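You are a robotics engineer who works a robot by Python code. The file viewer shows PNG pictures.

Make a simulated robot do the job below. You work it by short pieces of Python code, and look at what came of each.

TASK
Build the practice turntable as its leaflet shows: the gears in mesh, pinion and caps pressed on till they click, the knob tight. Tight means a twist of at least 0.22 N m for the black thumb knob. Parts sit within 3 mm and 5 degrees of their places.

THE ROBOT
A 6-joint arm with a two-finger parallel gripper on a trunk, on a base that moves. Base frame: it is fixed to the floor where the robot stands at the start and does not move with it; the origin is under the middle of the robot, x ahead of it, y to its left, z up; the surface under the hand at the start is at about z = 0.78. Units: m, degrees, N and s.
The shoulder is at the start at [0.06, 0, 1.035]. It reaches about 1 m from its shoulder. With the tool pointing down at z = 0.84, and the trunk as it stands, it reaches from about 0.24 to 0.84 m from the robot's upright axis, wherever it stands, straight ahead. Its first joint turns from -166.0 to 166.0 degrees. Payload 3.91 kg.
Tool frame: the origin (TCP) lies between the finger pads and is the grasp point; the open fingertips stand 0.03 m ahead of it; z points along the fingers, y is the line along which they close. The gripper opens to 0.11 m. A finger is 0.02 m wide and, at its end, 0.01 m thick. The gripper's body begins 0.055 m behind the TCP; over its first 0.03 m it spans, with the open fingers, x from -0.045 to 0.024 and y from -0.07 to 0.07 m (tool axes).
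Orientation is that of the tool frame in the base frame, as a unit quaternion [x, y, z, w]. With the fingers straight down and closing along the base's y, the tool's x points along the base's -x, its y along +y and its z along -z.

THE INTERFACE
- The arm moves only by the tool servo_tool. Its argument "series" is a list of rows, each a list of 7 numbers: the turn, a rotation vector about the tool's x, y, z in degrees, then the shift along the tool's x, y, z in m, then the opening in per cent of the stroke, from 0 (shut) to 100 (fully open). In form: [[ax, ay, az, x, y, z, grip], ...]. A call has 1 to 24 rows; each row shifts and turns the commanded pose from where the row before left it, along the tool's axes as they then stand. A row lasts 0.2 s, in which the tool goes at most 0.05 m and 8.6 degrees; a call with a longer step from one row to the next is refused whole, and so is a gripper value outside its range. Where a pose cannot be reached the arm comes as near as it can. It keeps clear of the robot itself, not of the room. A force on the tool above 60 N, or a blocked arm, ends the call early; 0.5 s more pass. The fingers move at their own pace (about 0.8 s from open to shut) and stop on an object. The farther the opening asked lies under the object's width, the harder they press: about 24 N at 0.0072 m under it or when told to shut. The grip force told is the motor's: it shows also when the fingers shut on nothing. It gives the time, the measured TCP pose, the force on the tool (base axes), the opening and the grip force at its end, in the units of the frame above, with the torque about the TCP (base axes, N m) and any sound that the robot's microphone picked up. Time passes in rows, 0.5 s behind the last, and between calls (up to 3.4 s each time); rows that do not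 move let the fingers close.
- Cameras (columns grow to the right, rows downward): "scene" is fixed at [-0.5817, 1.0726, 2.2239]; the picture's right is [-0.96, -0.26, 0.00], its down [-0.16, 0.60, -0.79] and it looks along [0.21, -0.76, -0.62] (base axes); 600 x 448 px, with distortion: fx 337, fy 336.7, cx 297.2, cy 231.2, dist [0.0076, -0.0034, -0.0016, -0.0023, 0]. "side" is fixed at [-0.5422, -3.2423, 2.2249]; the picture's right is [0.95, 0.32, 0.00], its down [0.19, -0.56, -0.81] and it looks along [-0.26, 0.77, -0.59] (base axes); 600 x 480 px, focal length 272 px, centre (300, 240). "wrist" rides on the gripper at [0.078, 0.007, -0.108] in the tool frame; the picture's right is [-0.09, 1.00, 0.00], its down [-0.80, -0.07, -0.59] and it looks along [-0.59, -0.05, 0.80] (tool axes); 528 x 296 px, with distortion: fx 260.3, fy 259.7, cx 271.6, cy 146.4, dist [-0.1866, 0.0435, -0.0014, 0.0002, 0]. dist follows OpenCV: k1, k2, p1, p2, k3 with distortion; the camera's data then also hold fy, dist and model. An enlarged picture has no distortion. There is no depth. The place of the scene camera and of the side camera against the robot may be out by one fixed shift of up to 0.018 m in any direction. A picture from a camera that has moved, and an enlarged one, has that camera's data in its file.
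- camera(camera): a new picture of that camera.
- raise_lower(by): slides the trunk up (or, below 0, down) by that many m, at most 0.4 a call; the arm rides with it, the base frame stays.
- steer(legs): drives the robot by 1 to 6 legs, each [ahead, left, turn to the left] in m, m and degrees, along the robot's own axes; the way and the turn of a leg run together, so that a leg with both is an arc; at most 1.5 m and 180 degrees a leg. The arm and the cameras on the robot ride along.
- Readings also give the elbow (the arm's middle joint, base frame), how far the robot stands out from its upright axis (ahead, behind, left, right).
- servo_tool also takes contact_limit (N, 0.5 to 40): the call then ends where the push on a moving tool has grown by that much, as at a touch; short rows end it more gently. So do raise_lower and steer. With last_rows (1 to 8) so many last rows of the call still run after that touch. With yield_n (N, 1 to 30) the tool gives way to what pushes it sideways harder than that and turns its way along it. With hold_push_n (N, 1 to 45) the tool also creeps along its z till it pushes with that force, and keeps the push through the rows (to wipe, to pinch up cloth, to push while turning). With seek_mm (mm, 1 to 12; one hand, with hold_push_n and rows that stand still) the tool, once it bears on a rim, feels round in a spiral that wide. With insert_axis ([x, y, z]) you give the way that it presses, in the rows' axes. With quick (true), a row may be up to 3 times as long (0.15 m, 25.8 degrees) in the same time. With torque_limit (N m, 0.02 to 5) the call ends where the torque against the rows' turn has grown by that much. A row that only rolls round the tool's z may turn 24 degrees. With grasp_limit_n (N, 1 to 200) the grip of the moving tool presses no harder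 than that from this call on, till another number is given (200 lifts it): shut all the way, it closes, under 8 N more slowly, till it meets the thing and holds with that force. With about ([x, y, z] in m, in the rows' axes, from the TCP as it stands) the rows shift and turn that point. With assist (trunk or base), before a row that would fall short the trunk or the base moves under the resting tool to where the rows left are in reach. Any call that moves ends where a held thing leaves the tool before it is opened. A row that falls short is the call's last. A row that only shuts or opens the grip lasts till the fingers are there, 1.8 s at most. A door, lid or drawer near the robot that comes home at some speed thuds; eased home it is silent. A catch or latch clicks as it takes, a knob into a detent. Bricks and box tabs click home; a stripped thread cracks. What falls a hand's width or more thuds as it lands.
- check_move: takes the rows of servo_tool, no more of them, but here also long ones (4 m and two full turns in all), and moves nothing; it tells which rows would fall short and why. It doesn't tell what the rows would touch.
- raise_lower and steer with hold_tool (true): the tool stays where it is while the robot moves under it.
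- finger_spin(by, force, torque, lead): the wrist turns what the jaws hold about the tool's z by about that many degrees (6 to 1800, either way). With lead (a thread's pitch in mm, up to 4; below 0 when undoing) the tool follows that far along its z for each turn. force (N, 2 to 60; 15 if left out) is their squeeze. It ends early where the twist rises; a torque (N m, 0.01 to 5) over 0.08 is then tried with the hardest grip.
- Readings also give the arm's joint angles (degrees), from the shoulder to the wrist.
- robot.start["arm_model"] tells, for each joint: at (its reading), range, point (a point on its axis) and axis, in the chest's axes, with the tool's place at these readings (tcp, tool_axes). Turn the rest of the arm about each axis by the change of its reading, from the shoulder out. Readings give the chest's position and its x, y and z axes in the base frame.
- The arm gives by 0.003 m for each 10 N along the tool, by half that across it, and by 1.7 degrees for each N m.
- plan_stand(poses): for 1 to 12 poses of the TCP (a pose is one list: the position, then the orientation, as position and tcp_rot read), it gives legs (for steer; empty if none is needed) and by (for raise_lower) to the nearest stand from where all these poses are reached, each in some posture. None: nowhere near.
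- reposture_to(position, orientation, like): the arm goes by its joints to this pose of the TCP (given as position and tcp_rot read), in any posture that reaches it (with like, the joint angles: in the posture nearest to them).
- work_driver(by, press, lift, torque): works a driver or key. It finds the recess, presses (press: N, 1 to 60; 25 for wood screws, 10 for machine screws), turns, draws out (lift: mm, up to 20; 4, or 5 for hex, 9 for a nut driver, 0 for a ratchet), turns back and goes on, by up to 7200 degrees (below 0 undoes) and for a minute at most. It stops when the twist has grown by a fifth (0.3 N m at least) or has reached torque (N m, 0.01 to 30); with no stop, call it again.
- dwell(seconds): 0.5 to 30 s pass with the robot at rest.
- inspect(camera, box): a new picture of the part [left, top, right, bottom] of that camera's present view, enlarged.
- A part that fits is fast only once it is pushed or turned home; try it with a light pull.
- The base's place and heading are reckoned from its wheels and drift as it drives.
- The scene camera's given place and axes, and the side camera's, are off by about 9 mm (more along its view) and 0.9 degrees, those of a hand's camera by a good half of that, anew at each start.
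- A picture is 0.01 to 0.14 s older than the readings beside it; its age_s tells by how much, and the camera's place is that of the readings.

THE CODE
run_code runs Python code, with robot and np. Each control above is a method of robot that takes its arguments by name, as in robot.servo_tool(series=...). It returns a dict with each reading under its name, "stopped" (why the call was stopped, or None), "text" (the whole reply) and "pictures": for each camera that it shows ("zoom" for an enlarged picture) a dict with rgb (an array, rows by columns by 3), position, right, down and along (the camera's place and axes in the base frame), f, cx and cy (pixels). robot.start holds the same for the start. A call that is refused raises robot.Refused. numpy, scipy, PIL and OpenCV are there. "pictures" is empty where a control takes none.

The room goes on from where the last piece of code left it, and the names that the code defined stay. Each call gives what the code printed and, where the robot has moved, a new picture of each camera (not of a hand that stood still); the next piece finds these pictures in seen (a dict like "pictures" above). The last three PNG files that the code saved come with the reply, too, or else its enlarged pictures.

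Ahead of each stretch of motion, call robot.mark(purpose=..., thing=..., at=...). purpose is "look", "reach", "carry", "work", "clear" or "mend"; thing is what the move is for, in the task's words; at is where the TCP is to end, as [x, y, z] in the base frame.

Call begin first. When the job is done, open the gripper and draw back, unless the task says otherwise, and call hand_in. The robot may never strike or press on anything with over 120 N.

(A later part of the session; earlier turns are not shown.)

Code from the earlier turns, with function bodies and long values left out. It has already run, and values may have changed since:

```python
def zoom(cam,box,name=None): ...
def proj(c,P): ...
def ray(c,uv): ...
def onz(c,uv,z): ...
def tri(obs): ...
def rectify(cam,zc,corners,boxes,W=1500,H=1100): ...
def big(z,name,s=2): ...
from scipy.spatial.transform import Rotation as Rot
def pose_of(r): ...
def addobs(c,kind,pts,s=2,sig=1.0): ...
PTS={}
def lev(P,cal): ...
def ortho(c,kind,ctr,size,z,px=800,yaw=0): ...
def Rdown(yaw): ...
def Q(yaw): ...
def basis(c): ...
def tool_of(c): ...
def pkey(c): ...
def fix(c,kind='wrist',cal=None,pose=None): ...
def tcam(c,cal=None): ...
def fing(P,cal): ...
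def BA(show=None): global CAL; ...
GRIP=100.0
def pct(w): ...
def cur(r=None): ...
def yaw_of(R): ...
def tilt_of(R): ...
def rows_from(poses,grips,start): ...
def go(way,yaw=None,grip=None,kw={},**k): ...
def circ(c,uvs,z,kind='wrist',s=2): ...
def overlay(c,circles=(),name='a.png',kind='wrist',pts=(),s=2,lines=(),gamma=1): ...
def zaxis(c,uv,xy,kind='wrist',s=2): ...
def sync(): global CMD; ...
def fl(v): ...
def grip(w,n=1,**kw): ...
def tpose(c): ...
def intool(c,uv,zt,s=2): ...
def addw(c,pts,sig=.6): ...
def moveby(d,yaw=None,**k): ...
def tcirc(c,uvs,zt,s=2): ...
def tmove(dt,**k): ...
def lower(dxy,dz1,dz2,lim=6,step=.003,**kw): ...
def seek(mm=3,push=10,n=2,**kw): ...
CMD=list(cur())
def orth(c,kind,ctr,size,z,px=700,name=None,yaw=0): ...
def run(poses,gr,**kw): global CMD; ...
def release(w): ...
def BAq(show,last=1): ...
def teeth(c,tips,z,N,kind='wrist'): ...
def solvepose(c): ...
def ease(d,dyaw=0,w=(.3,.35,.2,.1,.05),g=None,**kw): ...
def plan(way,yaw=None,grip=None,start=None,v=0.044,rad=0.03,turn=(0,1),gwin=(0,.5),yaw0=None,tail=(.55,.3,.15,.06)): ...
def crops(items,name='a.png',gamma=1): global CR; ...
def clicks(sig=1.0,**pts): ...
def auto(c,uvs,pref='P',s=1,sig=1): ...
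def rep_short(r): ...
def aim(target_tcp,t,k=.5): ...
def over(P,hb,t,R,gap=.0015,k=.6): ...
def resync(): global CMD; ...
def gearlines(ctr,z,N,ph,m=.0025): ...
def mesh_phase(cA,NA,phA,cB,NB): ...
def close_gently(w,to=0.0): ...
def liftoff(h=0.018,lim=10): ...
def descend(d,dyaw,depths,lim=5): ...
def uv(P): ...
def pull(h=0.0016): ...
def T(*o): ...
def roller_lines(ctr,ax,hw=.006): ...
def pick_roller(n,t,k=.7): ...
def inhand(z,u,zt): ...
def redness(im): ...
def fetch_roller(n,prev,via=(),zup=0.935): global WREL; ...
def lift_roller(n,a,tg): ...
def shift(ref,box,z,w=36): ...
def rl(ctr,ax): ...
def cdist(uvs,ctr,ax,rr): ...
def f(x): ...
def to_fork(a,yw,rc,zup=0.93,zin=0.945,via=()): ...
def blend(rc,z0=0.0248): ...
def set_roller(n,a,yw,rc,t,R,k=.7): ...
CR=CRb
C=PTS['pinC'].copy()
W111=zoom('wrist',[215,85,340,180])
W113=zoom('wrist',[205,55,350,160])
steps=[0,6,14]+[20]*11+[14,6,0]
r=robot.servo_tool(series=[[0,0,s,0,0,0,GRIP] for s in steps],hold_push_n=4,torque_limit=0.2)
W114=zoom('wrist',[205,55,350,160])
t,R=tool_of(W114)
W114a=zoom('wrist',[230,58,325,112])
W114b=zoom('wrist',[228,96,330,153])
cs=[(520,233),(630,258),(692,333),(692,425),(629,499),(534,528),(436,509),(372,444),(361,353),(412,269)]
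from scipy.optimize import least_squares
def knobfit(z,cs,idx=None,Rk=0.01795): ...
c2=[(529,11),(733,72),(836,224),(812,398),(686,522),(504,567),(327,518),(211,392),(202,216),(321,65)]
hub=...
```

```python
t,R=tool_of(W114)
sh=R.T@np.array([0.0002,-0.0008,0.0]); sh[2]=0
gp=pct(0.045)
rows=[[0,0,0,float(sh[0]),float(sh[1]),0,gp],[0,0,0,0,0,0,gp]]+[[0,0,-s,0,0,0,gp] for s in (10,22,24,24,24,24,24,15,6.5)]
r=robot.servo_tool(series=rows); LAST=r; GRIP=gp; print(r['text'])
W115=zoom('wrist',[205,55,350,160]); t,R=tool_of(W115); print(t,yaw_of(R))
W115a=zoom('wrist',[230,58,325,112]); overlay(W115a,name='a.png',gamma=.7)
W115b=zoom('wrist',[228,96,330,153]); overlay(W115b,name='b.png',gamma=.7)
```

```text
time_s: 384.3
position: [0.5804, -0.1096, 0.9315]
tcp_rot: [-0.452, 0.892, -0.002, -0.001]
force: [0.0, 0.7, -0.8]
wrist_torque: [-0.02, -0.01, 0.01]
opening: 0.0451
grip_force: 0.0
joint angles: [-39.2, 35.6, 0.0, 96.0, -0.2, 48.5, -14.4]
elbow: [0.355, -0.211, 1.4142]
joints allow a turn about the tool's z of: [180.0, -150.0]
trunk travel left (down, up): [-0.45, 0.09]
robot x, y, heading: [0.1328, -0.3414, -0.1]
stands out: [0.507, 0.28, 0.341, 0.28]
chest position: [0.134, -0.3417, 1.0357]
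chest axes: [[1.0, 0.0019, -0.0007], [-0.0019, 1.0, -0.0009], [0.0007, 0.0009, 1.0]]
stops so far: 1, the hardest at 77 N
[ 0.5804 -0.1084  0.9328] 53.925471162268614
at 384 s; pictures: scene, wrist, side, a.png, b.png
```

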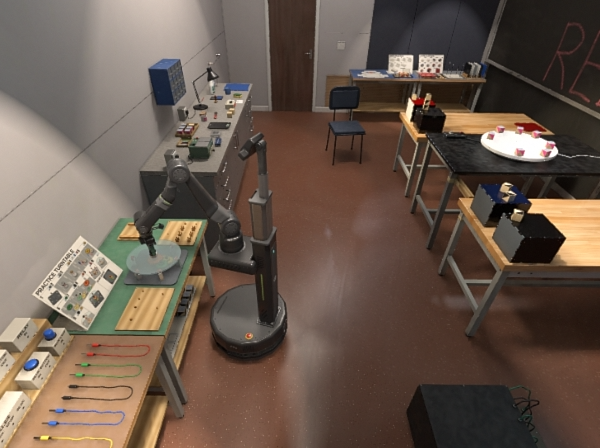

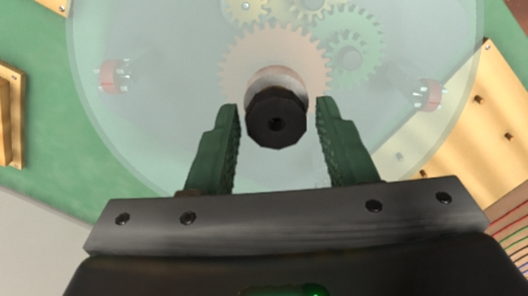

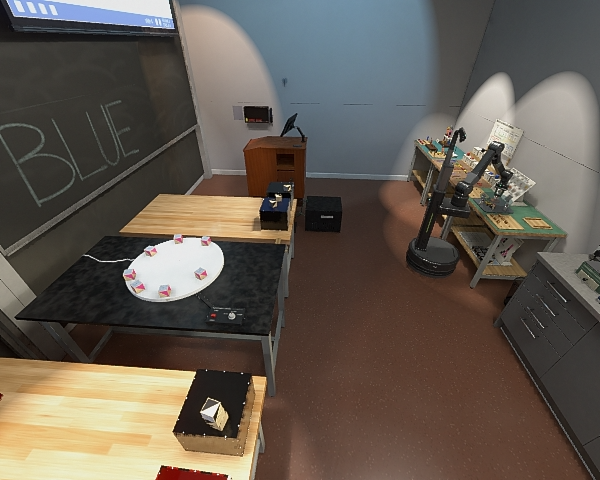

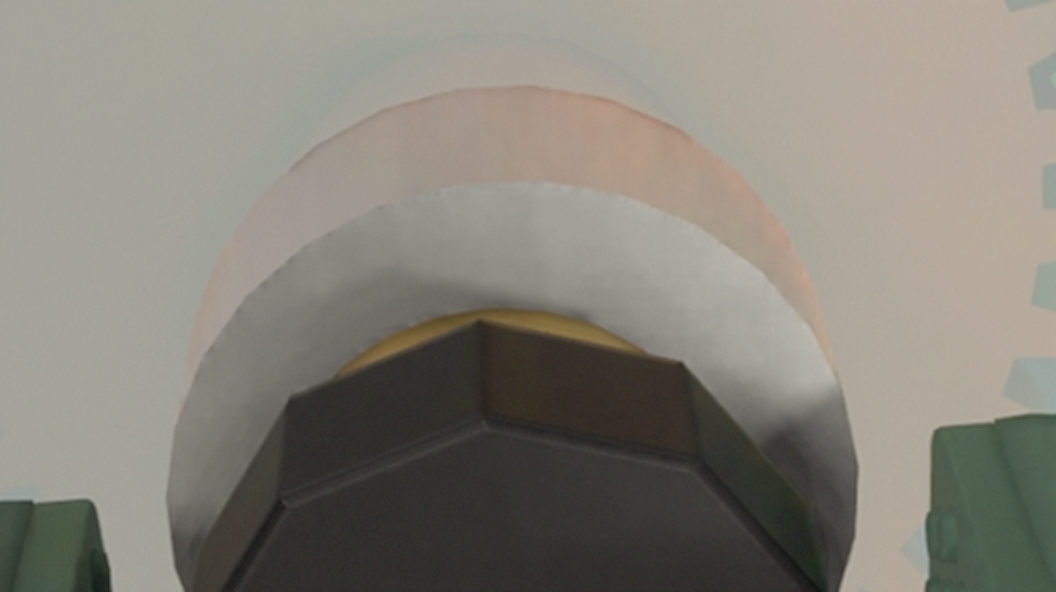

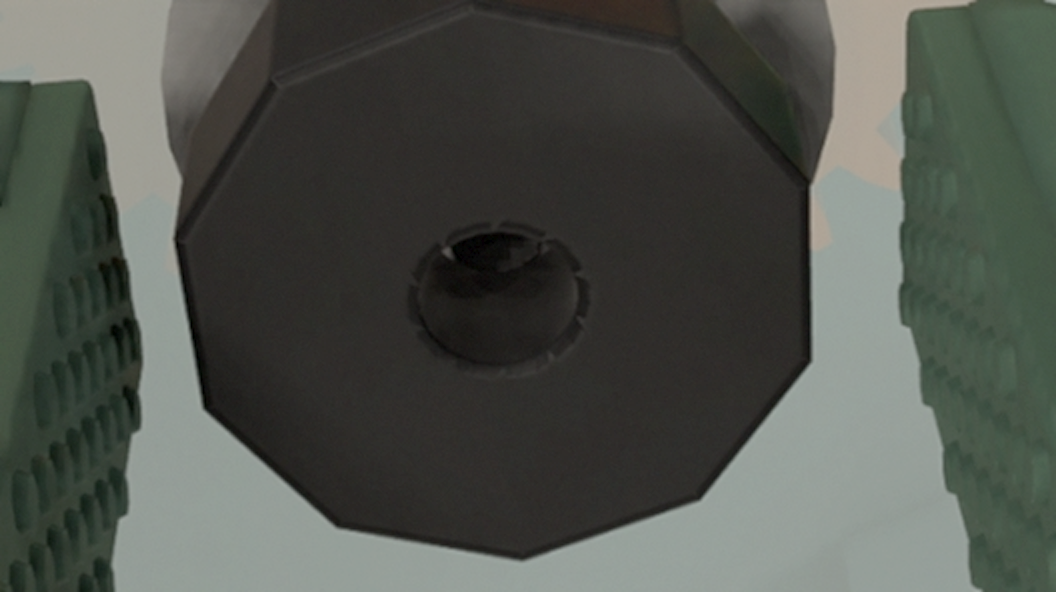

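```python
c2=[(473,2),(686,41),(811,183),(811,362),(701,499),(523,560),(337,527),(204,408),(175,240),(272,78)]
print('now',knobfit(W115b,c2))
hub=[(178,572),(167,500),(175,425),(203,356),(244,299),(303,247),(372,208),(453,185),(535,181),(618,195),(695,226),(760,269),(810,326),(842,393),(858,465),(854,540)]
for zt in (0.0415,0.0425,0.0435): print(zt,tcirc(W115a,hub,zt))
crops(['B1','shaft','A1'])
```

```text
now (array([ 0.7 , -0.75, 17.52,  0.49,  0.3 ,  0.2 ]), np.float64(1.42))
0.0415 (array([ 0.65, -0.24]), np.float64(20.82), array([-0.07, -0.02,  0.06,  0.04,  0.01, -0.01,  0.05,  0.03, -0.04, -0.09, -0.08,  0.06,  0.08, -0.02,  0.01,  0.01]))
0.0425 (array([ 0.13, -0.26]), np.float64(20.96), array([-0.07, -0.02,  0.06,  0.04,  0.01, -0.01,  0.05,  0.03, -0.04, -0.09, -0.08,  0.06,  0.08, -0.02,  0.01,  0.01]))
0.0435 (array([-0.38, -0.27]), np.float64(21.1), array([-0.07, -0.02,  0.06,  0.04,  0.01, -0.01,  0.05,  0.03, -0.04, -0.09, -0.08,  0.06,  0.08, -0.03,  0.01,  0.01]))
at 384 s; pictures: a.png
```

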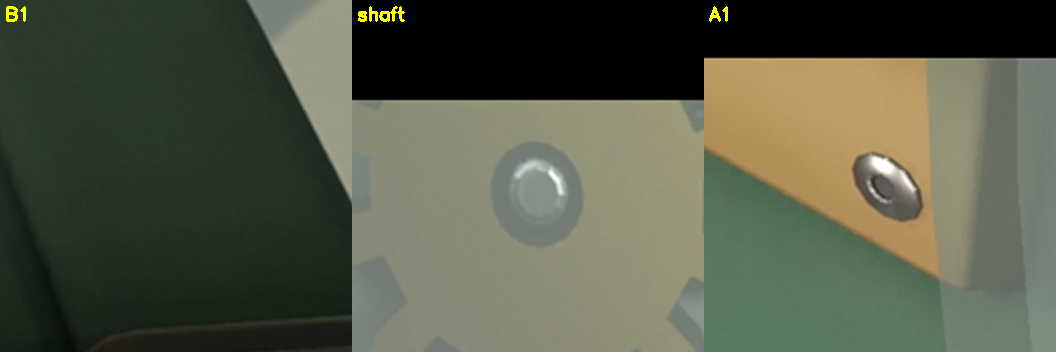

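```python
t,R=clicks(shaft=(539,192),A1=(887,186))
print('knob',t+R@np.array([0.0007,-0.00075,0.01752]),'hub',t+R@np.array([0.0001,-0.00026,0.0426]),C)
z=CR['shaft'][0]; print(proj(fix(z),PTS['shaft'])[0]*2, 2*(CR['shaft'][1]+(539-352)/2),2*(CR['shaft'][2]+192/2))
z=CR['A1'][0]; print(proj(fix(z),PTS['A1'])[0]*2, 2*(CR['A1'][1]+(887-704)/2),2*(CR['A1'][2]+186/2))
```

```text
true [ 0.5804 -0.1094  0.9324] yaw 53.95 tilt [-0.0414 -0.1958] true-cmd [-0.2  0.4 -3.7] corr [-0.  -1.  -0.5]
knob [ 0.5806 -0.1105  0.9148] hub [ 0.5805 -0.1098  0.8898] [ 0.5806 -0.1105  0.9067]
[552.4482  91.6245] 553.0 92.0
[517.3644 127.9586] 517.0 128.0
at 384 s; pictures: none, as the robot has not moved
```

```python
sh=R.T@np.array([0.0001,-0.0009,0.0]); sh[2]=0
gp=pct(0.040)
r=robot.servo_tool(series=[[0,0,0,float(sh[0]),float(sh[1]),0,gp]]); GRIP=gp
r=robot.finger_spin(by=1300,force=15,torque=0.32,lead=1.25); LAST=r; print(r['text'])
W116=zoom('wrist',[205,55,350,160]); t,R=tool_of(W116); print(t,yaw_of(R))
W116a=zoom('wrist',[230,58,325,112]); overlay(W116a,name='a.png',gamma=.7)
W116b=zoom('wrist',[228,94,330,151]); overlay(W116b,name='b.png',gamma=.7)
```

```text
time_s: 445.4
position: [0.5795, -0.1111, 0.9294]
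tcp_rot: [0.804, 0.595, -0.005, -0.004]
force: [-0.3, 0.5, -0.3]
mean force: [-0.15, 0.36, -0.17]
wrist_torque: [0.01, 0.02, 0.01]
opening: 0.054
grip_force: 0.1
joint angles: [-38.8, 36.0, 0.0, 96.0, 0.5, 48.4, 145.6]
elbow: [0.3595, -0.2108, 1.4129]
trunk travel left (down, up): [-0.45, 0.09]
robot x, y, heading: [0.1328, -0.3414, -0.1]
stands out: [0.509, 0.28, 0.339, 0.28]
chest position: [0.134, -0.3417, 1.0357]
chest axes: [[1.0, 0.0019, -0.0008], [-0.0019, 1.0, -0.0009], [0.0008, 0.0009, 1.0]]
stops so far: 1, the hardest at 77 N
fingers rolled: 1060.0
strokes: 7
[ 0.5812 -0.1104  0.928 ] -106.91164221160213
at 445 s; pictures: scene, wrist, side, a.png, b.png
```

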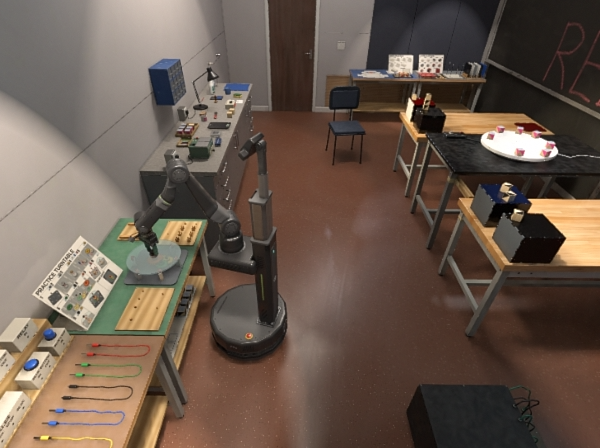

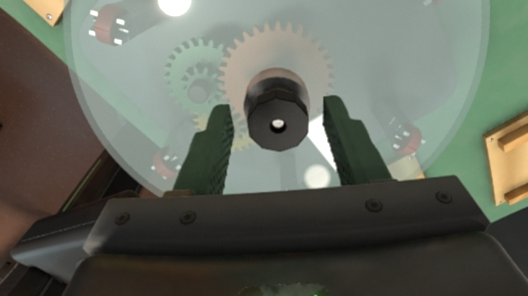

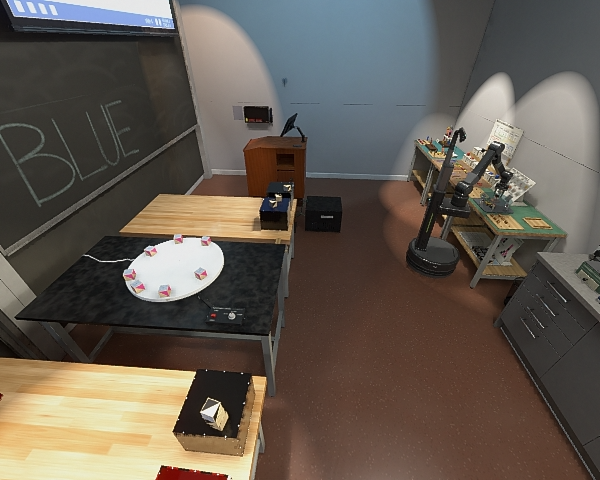

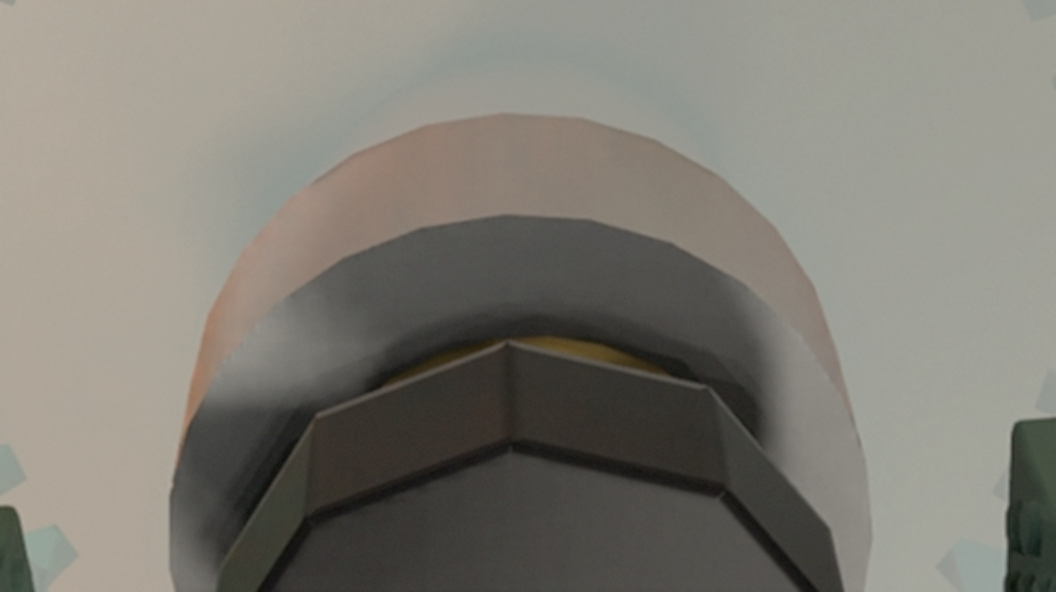

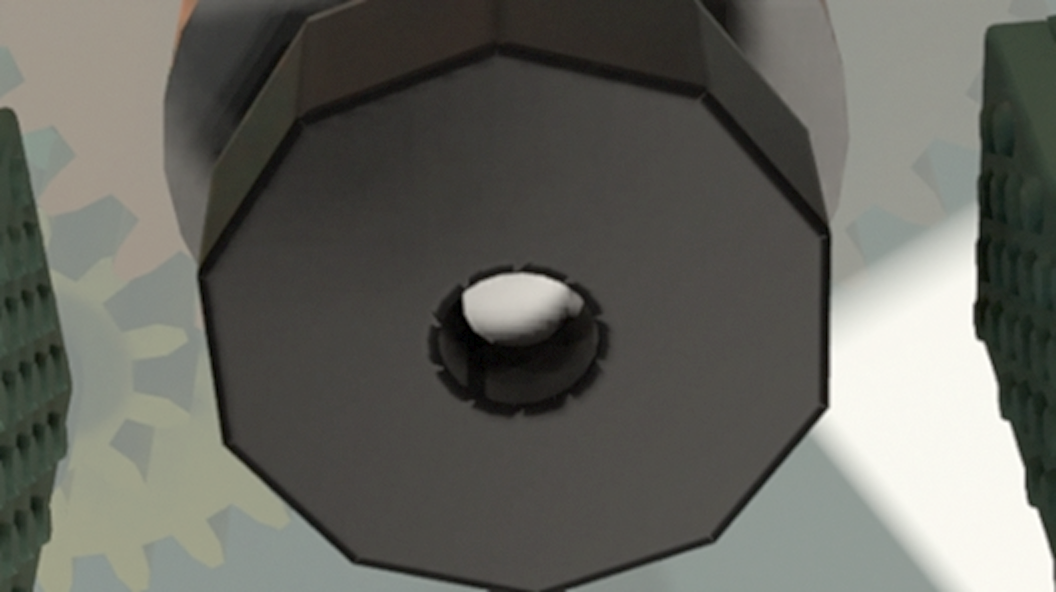

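```python
print({k:v for k,v in r.items() if k not in('text','pictures')})
c2=[(497,43),(712,88),(830,236),(828,408),(714,542),(538,593),(354,562),(224,443),(199,272),(299,118)]
print('now',knobfit(W116b,c2))
hub=[(172,570),(171,497),(190,427),(226,361),(276,304),(343,259),(420,229),(504,215),(590,220),(672,243),(745,284),(800,334),(842,397),(865,465),(872,537)]
for zt in (0.0375,0.0385,0.0395): print(zt,tcirc(W116a,hub,zt))
crops(['B2','A2','shaft','A1'])
```

```text
{'stopped': None, 'time_s': 445.4, 'position': [0.5795, -0.1111, 0.9294], 'tcp_rot': [0.804, 0.595, -0.005, -0.004], 'force': [-0.3, 0.5, -0.3], 'mean force': [-0.15, 0.36, -0.17], 'wrist_torque': [0.01, 0.02, 0.01], 'opening': 0.054, 'grip_force': 0.1, 'joint angles': [-38.8, 36.0, 0.0, 96.0, 0.5, 48.4, 145.6], 'elbow': [0.3595, -0.2108, 1.4129], 'trunk travel left (down, up)': [-0.45, 0.09], 'robot x, y, heading': [0.1328, -0.3414, -0.1], 'stands out': [0.509, 0.28, 0.339, 0.28], 'chest position': [0.134, -0.3417, 1.0357], 'chest axes': [[1.0, 0.0019, -0.0008], [-0.0019, 1.0, -0.0009], [0.0008, 0.0009, 1.0]], 'stops so far': '1, the hardest at 77 N', 'fingers rolled': 1060.0, 'strokes': 7}
now (array([-0.77,  0.26, 17.68, -0.79,  0.36,  0.95]), np.float64(1.96))
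0.0375 (array([0.27, 0.08]), np.float64(20.75), array([-0.05,  0.01, -0.02, -0.  ,  0.09,  0.03, -0.02, -0.02, -0.04, -0.01, -0.02,  0.01,  0.01, -0.03,  0.05]))
0.0385 (array([-0.26,  0.06]), np.float64(20.9), array([-0.05,  0.01, -0.02, -0.  ,  0.09,  0.03, -0.02, -0.02, -0.04, -0.01, -0.02,  0.01,  0.01, -0.03,  0.05]))
0.0395 (array([-0.79,  0.05]), np.float64(21.04), array([-0.05,  0.01, -0.02, -0.  ,  0.09,  0.03, -0.02, -0.02, -0.04, -0.01, -0.02,  0.01,  0.01, -0.03,  0.05]))
at 445 s; pictures: a.png
```

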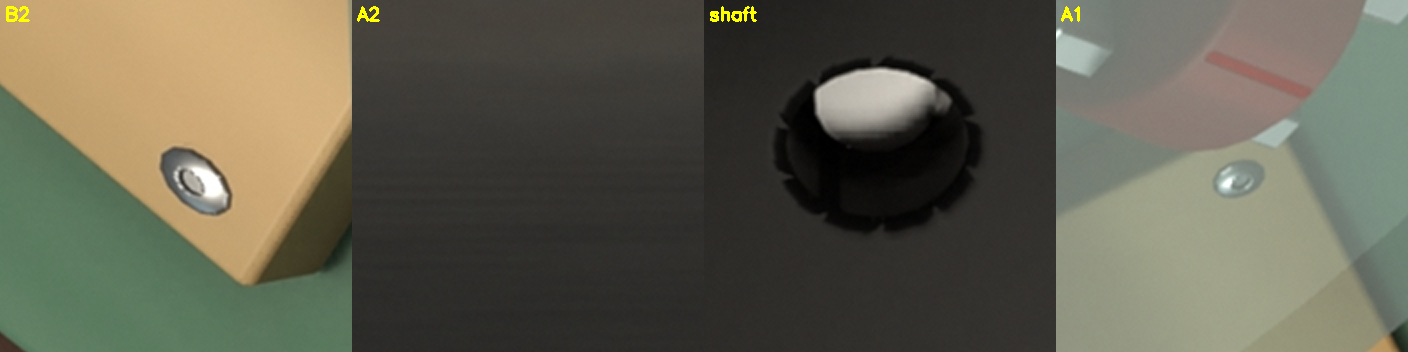

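```python
r=robot.finger_spin(by=540,force=15,torque=0.32,lead=1.25); LAST=r; print(r['text']); print(r['stopped'])
W117=zoom('wrist',[205,55,350,160]); t,R=tool_of(W117); print(t,yaw_of(R))
W117a=zoom('wrist',[230,58,325,112]); overlay(W117a,name='a.png',gamma=.7)
W117b=zoom('wrist',[226,96,332,155]); overlay(W117b,name='b.png',gamma=.7)
```

```text
time_s: 487.0
position: [0.5808, -0.1102, 0.9308]
tcp_rot: [-0.517, 0.856, 0.002, -0.006]
force: [0.6, -0.3, 0.1]
mean force: [-0.04, -0.04, -0.15]
wrist_torque: [-0.04, 0.0, 0.01]
opening: 0.0538
grip_force: 0.1
joint angles: [-38.8, 36.0, 0.0, 95.9, 0.4, 48.8, -23.5]
elbow: [0.3595, -0.2108, 1.4129]
trunk travel left (down, up): [-0.45, 0.09]
robot x, y, heading: [0.1328, -0.3414, -0.1]
stands out: [0.509, 0.28, 0.339, 0.28]
chest position: [0.1341, -0.3417, 1.0357]
chest axes: [[1.0, 0.0019, -0.0008], [-0.0019, 1.0, -0.0009], [0.0008, 0.0009, 1.0]]
stops so far: 1, the hardest at 77 N
fingers rolled: 183.0
strokes: 5
stopped: the twist at the wrist rose to the torque asked for
the twist at the wrist rose to the torque asked for
[ 0.5811 -0.1112  0.9289] 62.32454618777233
at 487 s; pictures: scene, wrist, side, a.png, b.png
```

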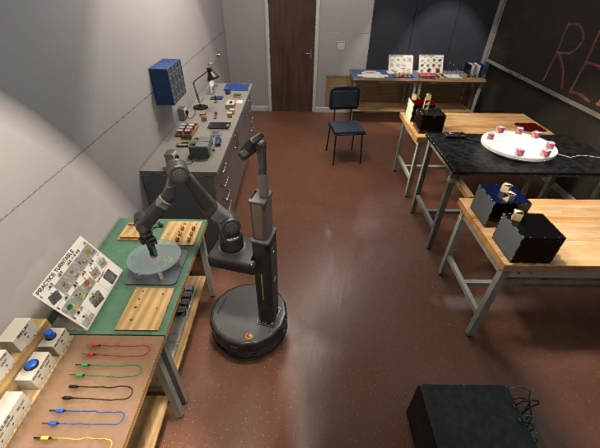

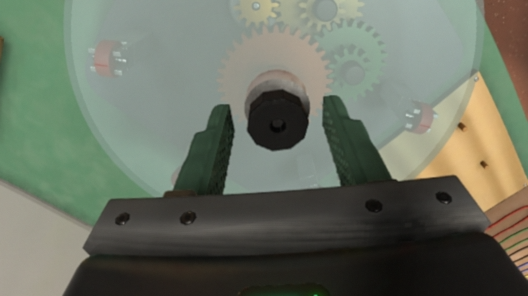

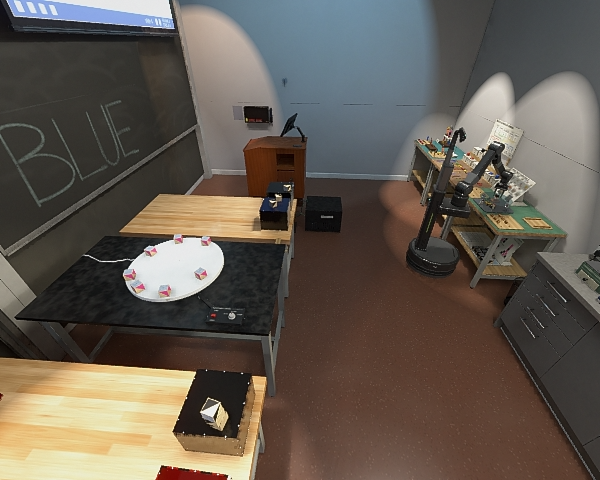

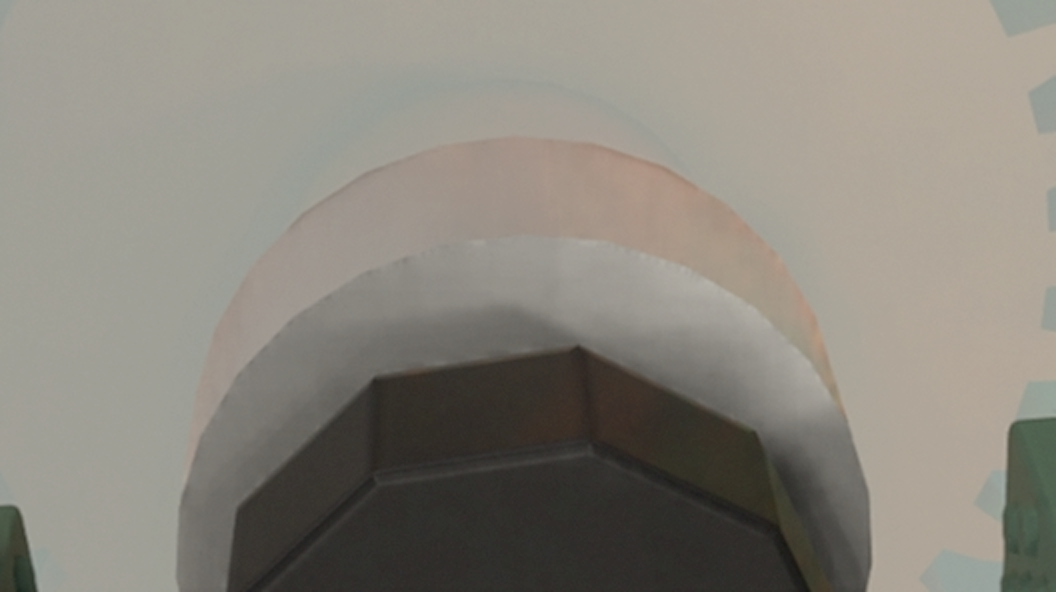

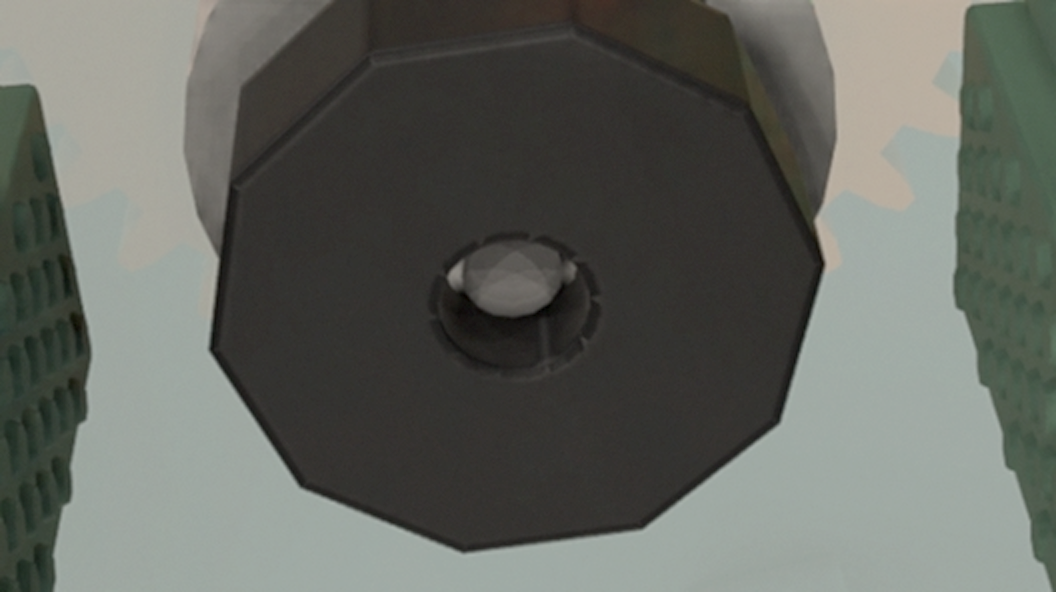

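```python
c2=[(576,23),(749,104),(825,264),(781,422),(643,528),(464,553),(300,487),(210,349),(230,184),(370,56)]
kf=knobfit(W117b,c2); print('now',kf)
hub=[(177,570),(181,500),(198,437),(238,373),(296,315),(367,272),(450,245),(535,236),(618,244),(700,272),(765,315),(816,366),(848,428),(868,495),(872,560)]
for zt in (0.0375,0.0385,0.0395): print(zt,tcirc(W117a,hub,zt))
crops(['B1','shaft','A1','pinG','B3','B2'])
```

```text
now (array([-1.33, -0.01, 18.92,  0.9 , -0.46, 14.48]), np.float64(1.23))
0.0375 (array([-0.82,  0.26]), np.float64(20.66), array([-0.  , -0.01,  0.12,  0.01, -0.02, -0.06, -0.11, -0.08,  0.03,  0.1 ,  0.07,  0.14, -0.08, -0.08, -0.02]))
0.0385 (array([-1.37,  0.24]), np.float64(20.8), array([-0.  , -0.01,  0.12,  0.01, -0.02, -0.06, -0.11, -0.08,  0.03,  0.1 ,  0.07,  0.14, -0.08, -0.08, -0.02]))
0.0395 (array([-1.91,  0.23]), np.float64(20.95), array([-0.  , -0.01,  0.12,  0.01, -0.02, -0.07, -0.11, -0.08,  0.03,  0.11,  0.07,  0.14, -0.09, -0.08, -0.02]))
A1 out of view
at 487 s; pictures: a.png
```

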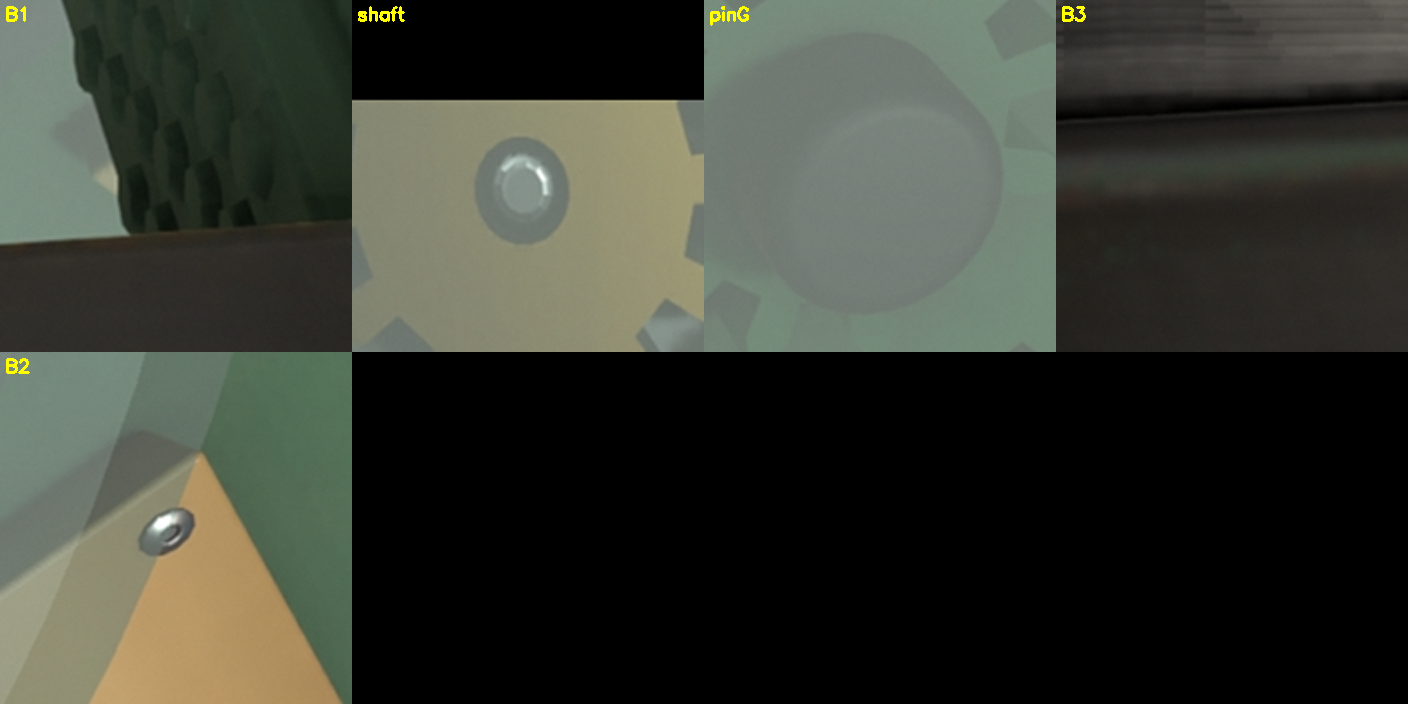

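```python
resync(); GRIP=pct(0.054)
p=CMD[0].copy(); end=[0.525,-0.215,1.10]
robot.mark(purpose='clear',thing='black thumb knob',at=end)
r=go([[p[0],p[1],0.995],end],None,rad=0.04)
W118=zoom('wrist',[120,0,440,190]); overlay(W118,name='a.png',gamma=1.3)
z=zoom('scene',[118,232,194,290]); big(z,'b.png',2)
z=zoom('side',[478,188,528,228]); big(z,'c.png',2)
```

```text
t=490.2 pos=[ 0.5229 -0.2161  1.0994] yaw=61.7 tilt=[0.04 0.16] m-c=[-2.1 -1.1 -0.6] F=[0.1, 0.4, -0.2] T=[0.02, -0.01, 0.02] open=0.0538 gf=0.1 q6=-30.3 stop=None []
at 490 s; pictures: scene, wrist, side, a.png, b.png, c.png
```

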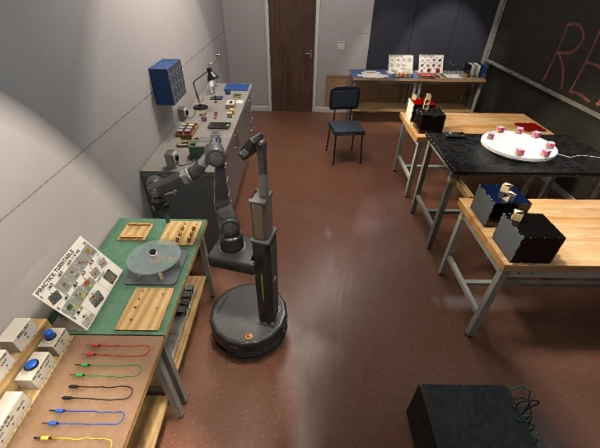

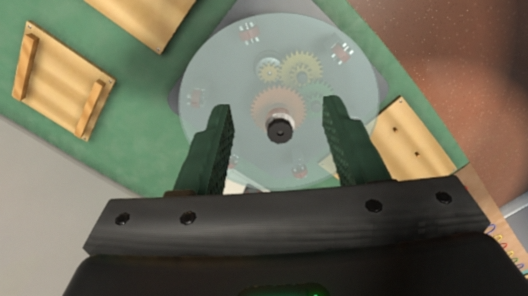

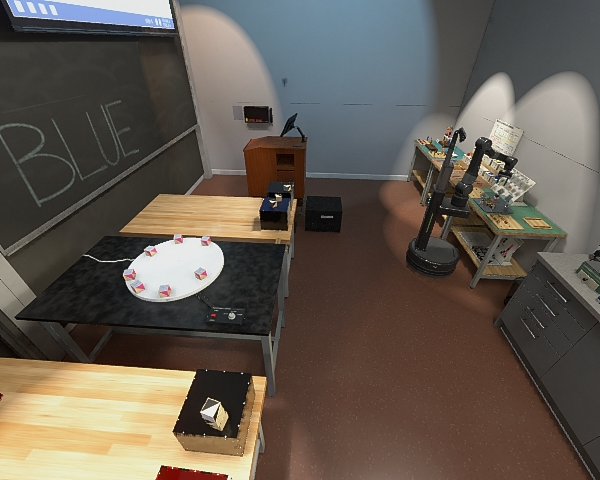

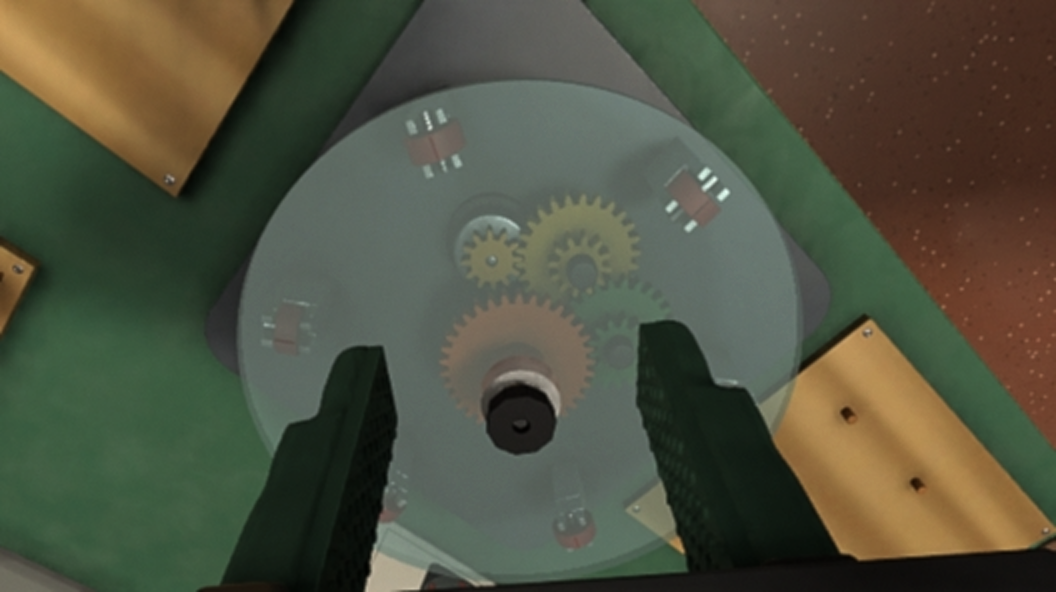

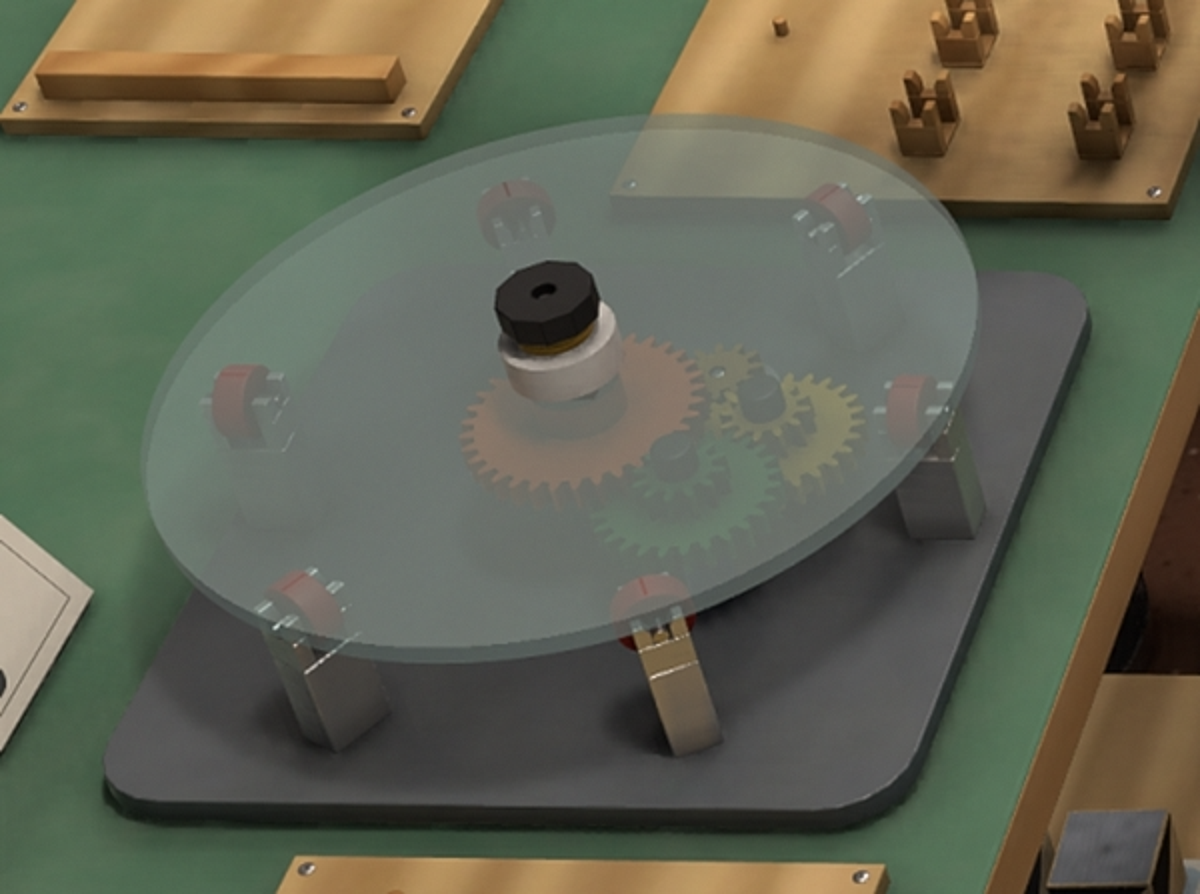

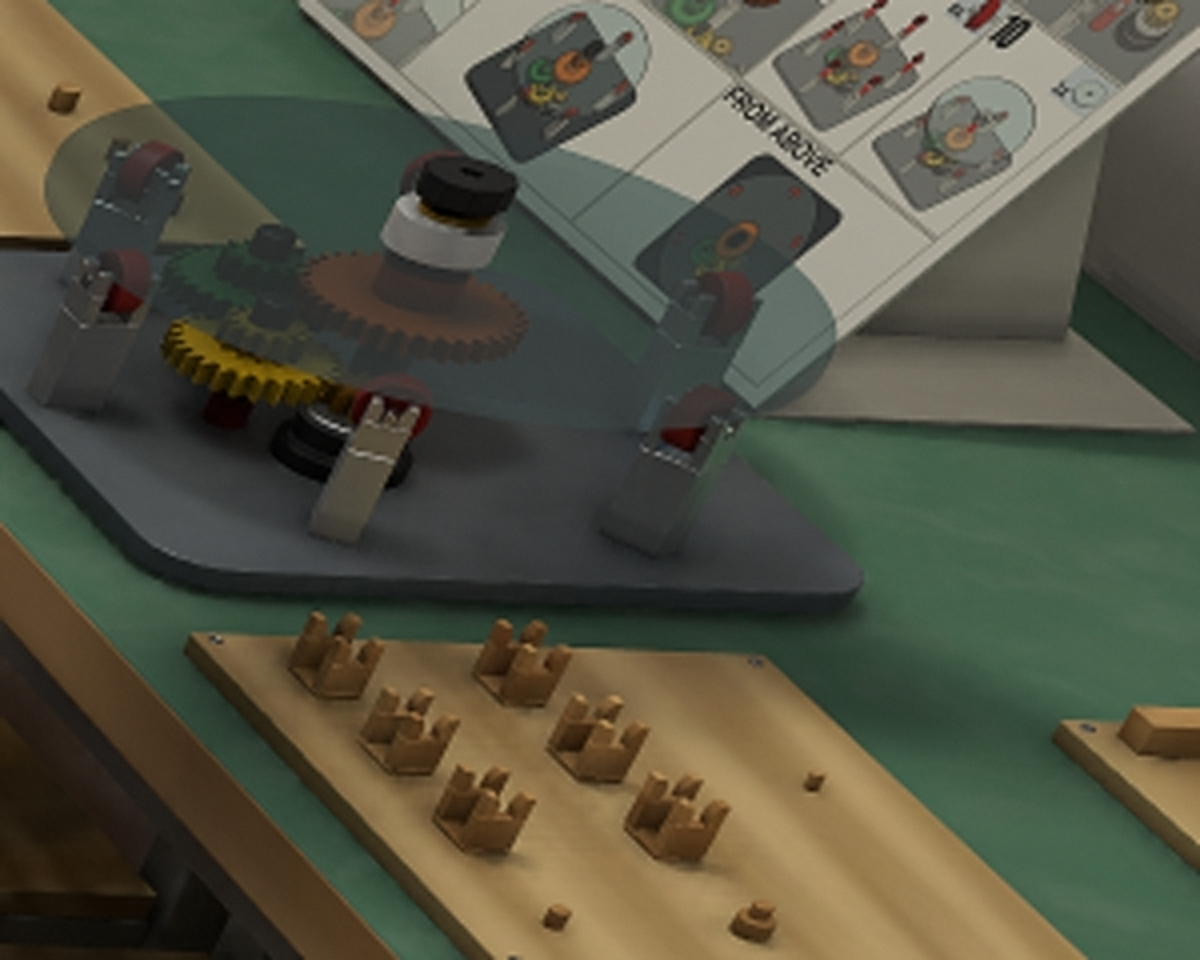

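```python
z=zoom('scene',[28,232,128,334]); big(z,'a.png',2)
z=zoom('scene',[105,212,215,340]); big(z,'b.png',2)
z=zoom('wrist',[235,40,345,150]); overlay(z,name='c.png',gamma=1.4)
```

```text
at 490 s; pictures: a.png, b.png, c.png
```

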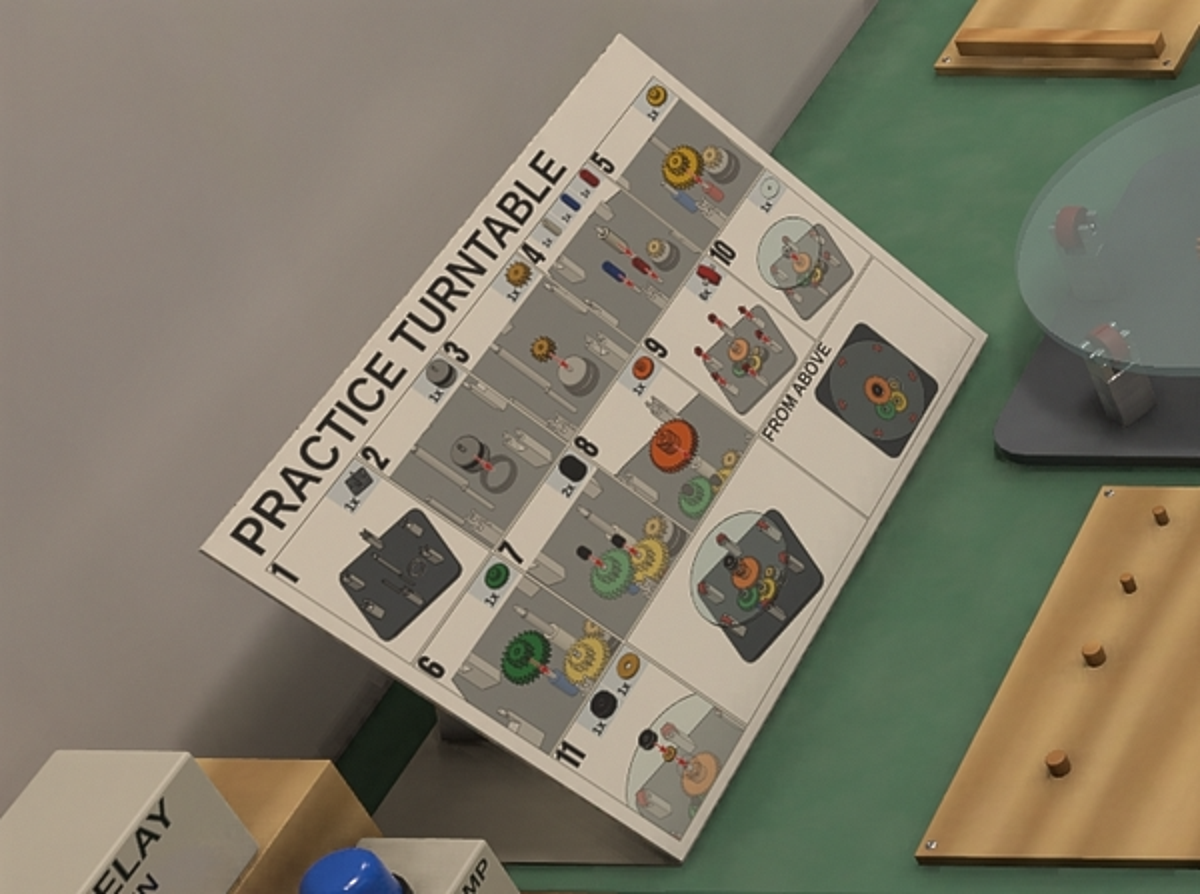

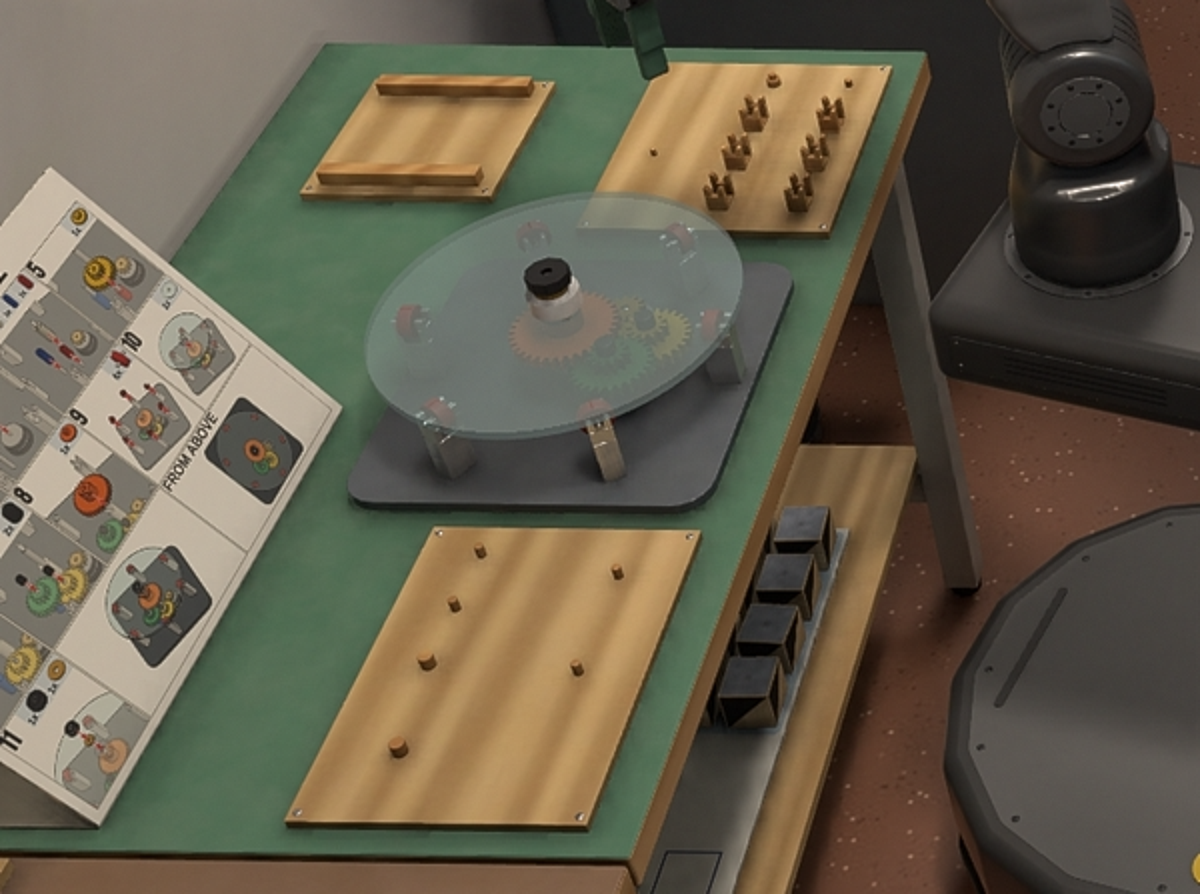

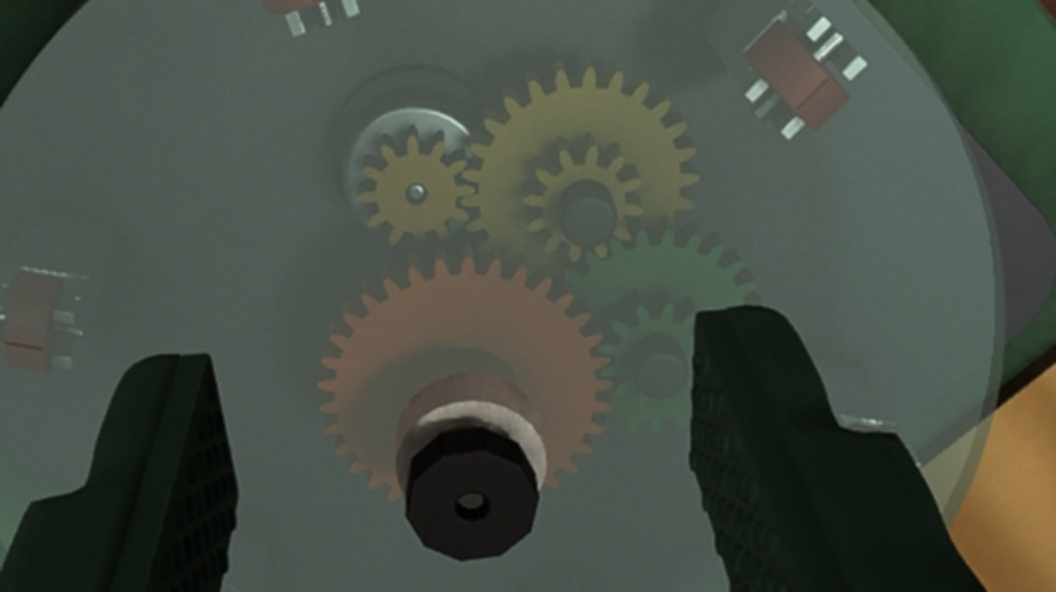

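Request:
hand_in()

```text
Handed in.
```

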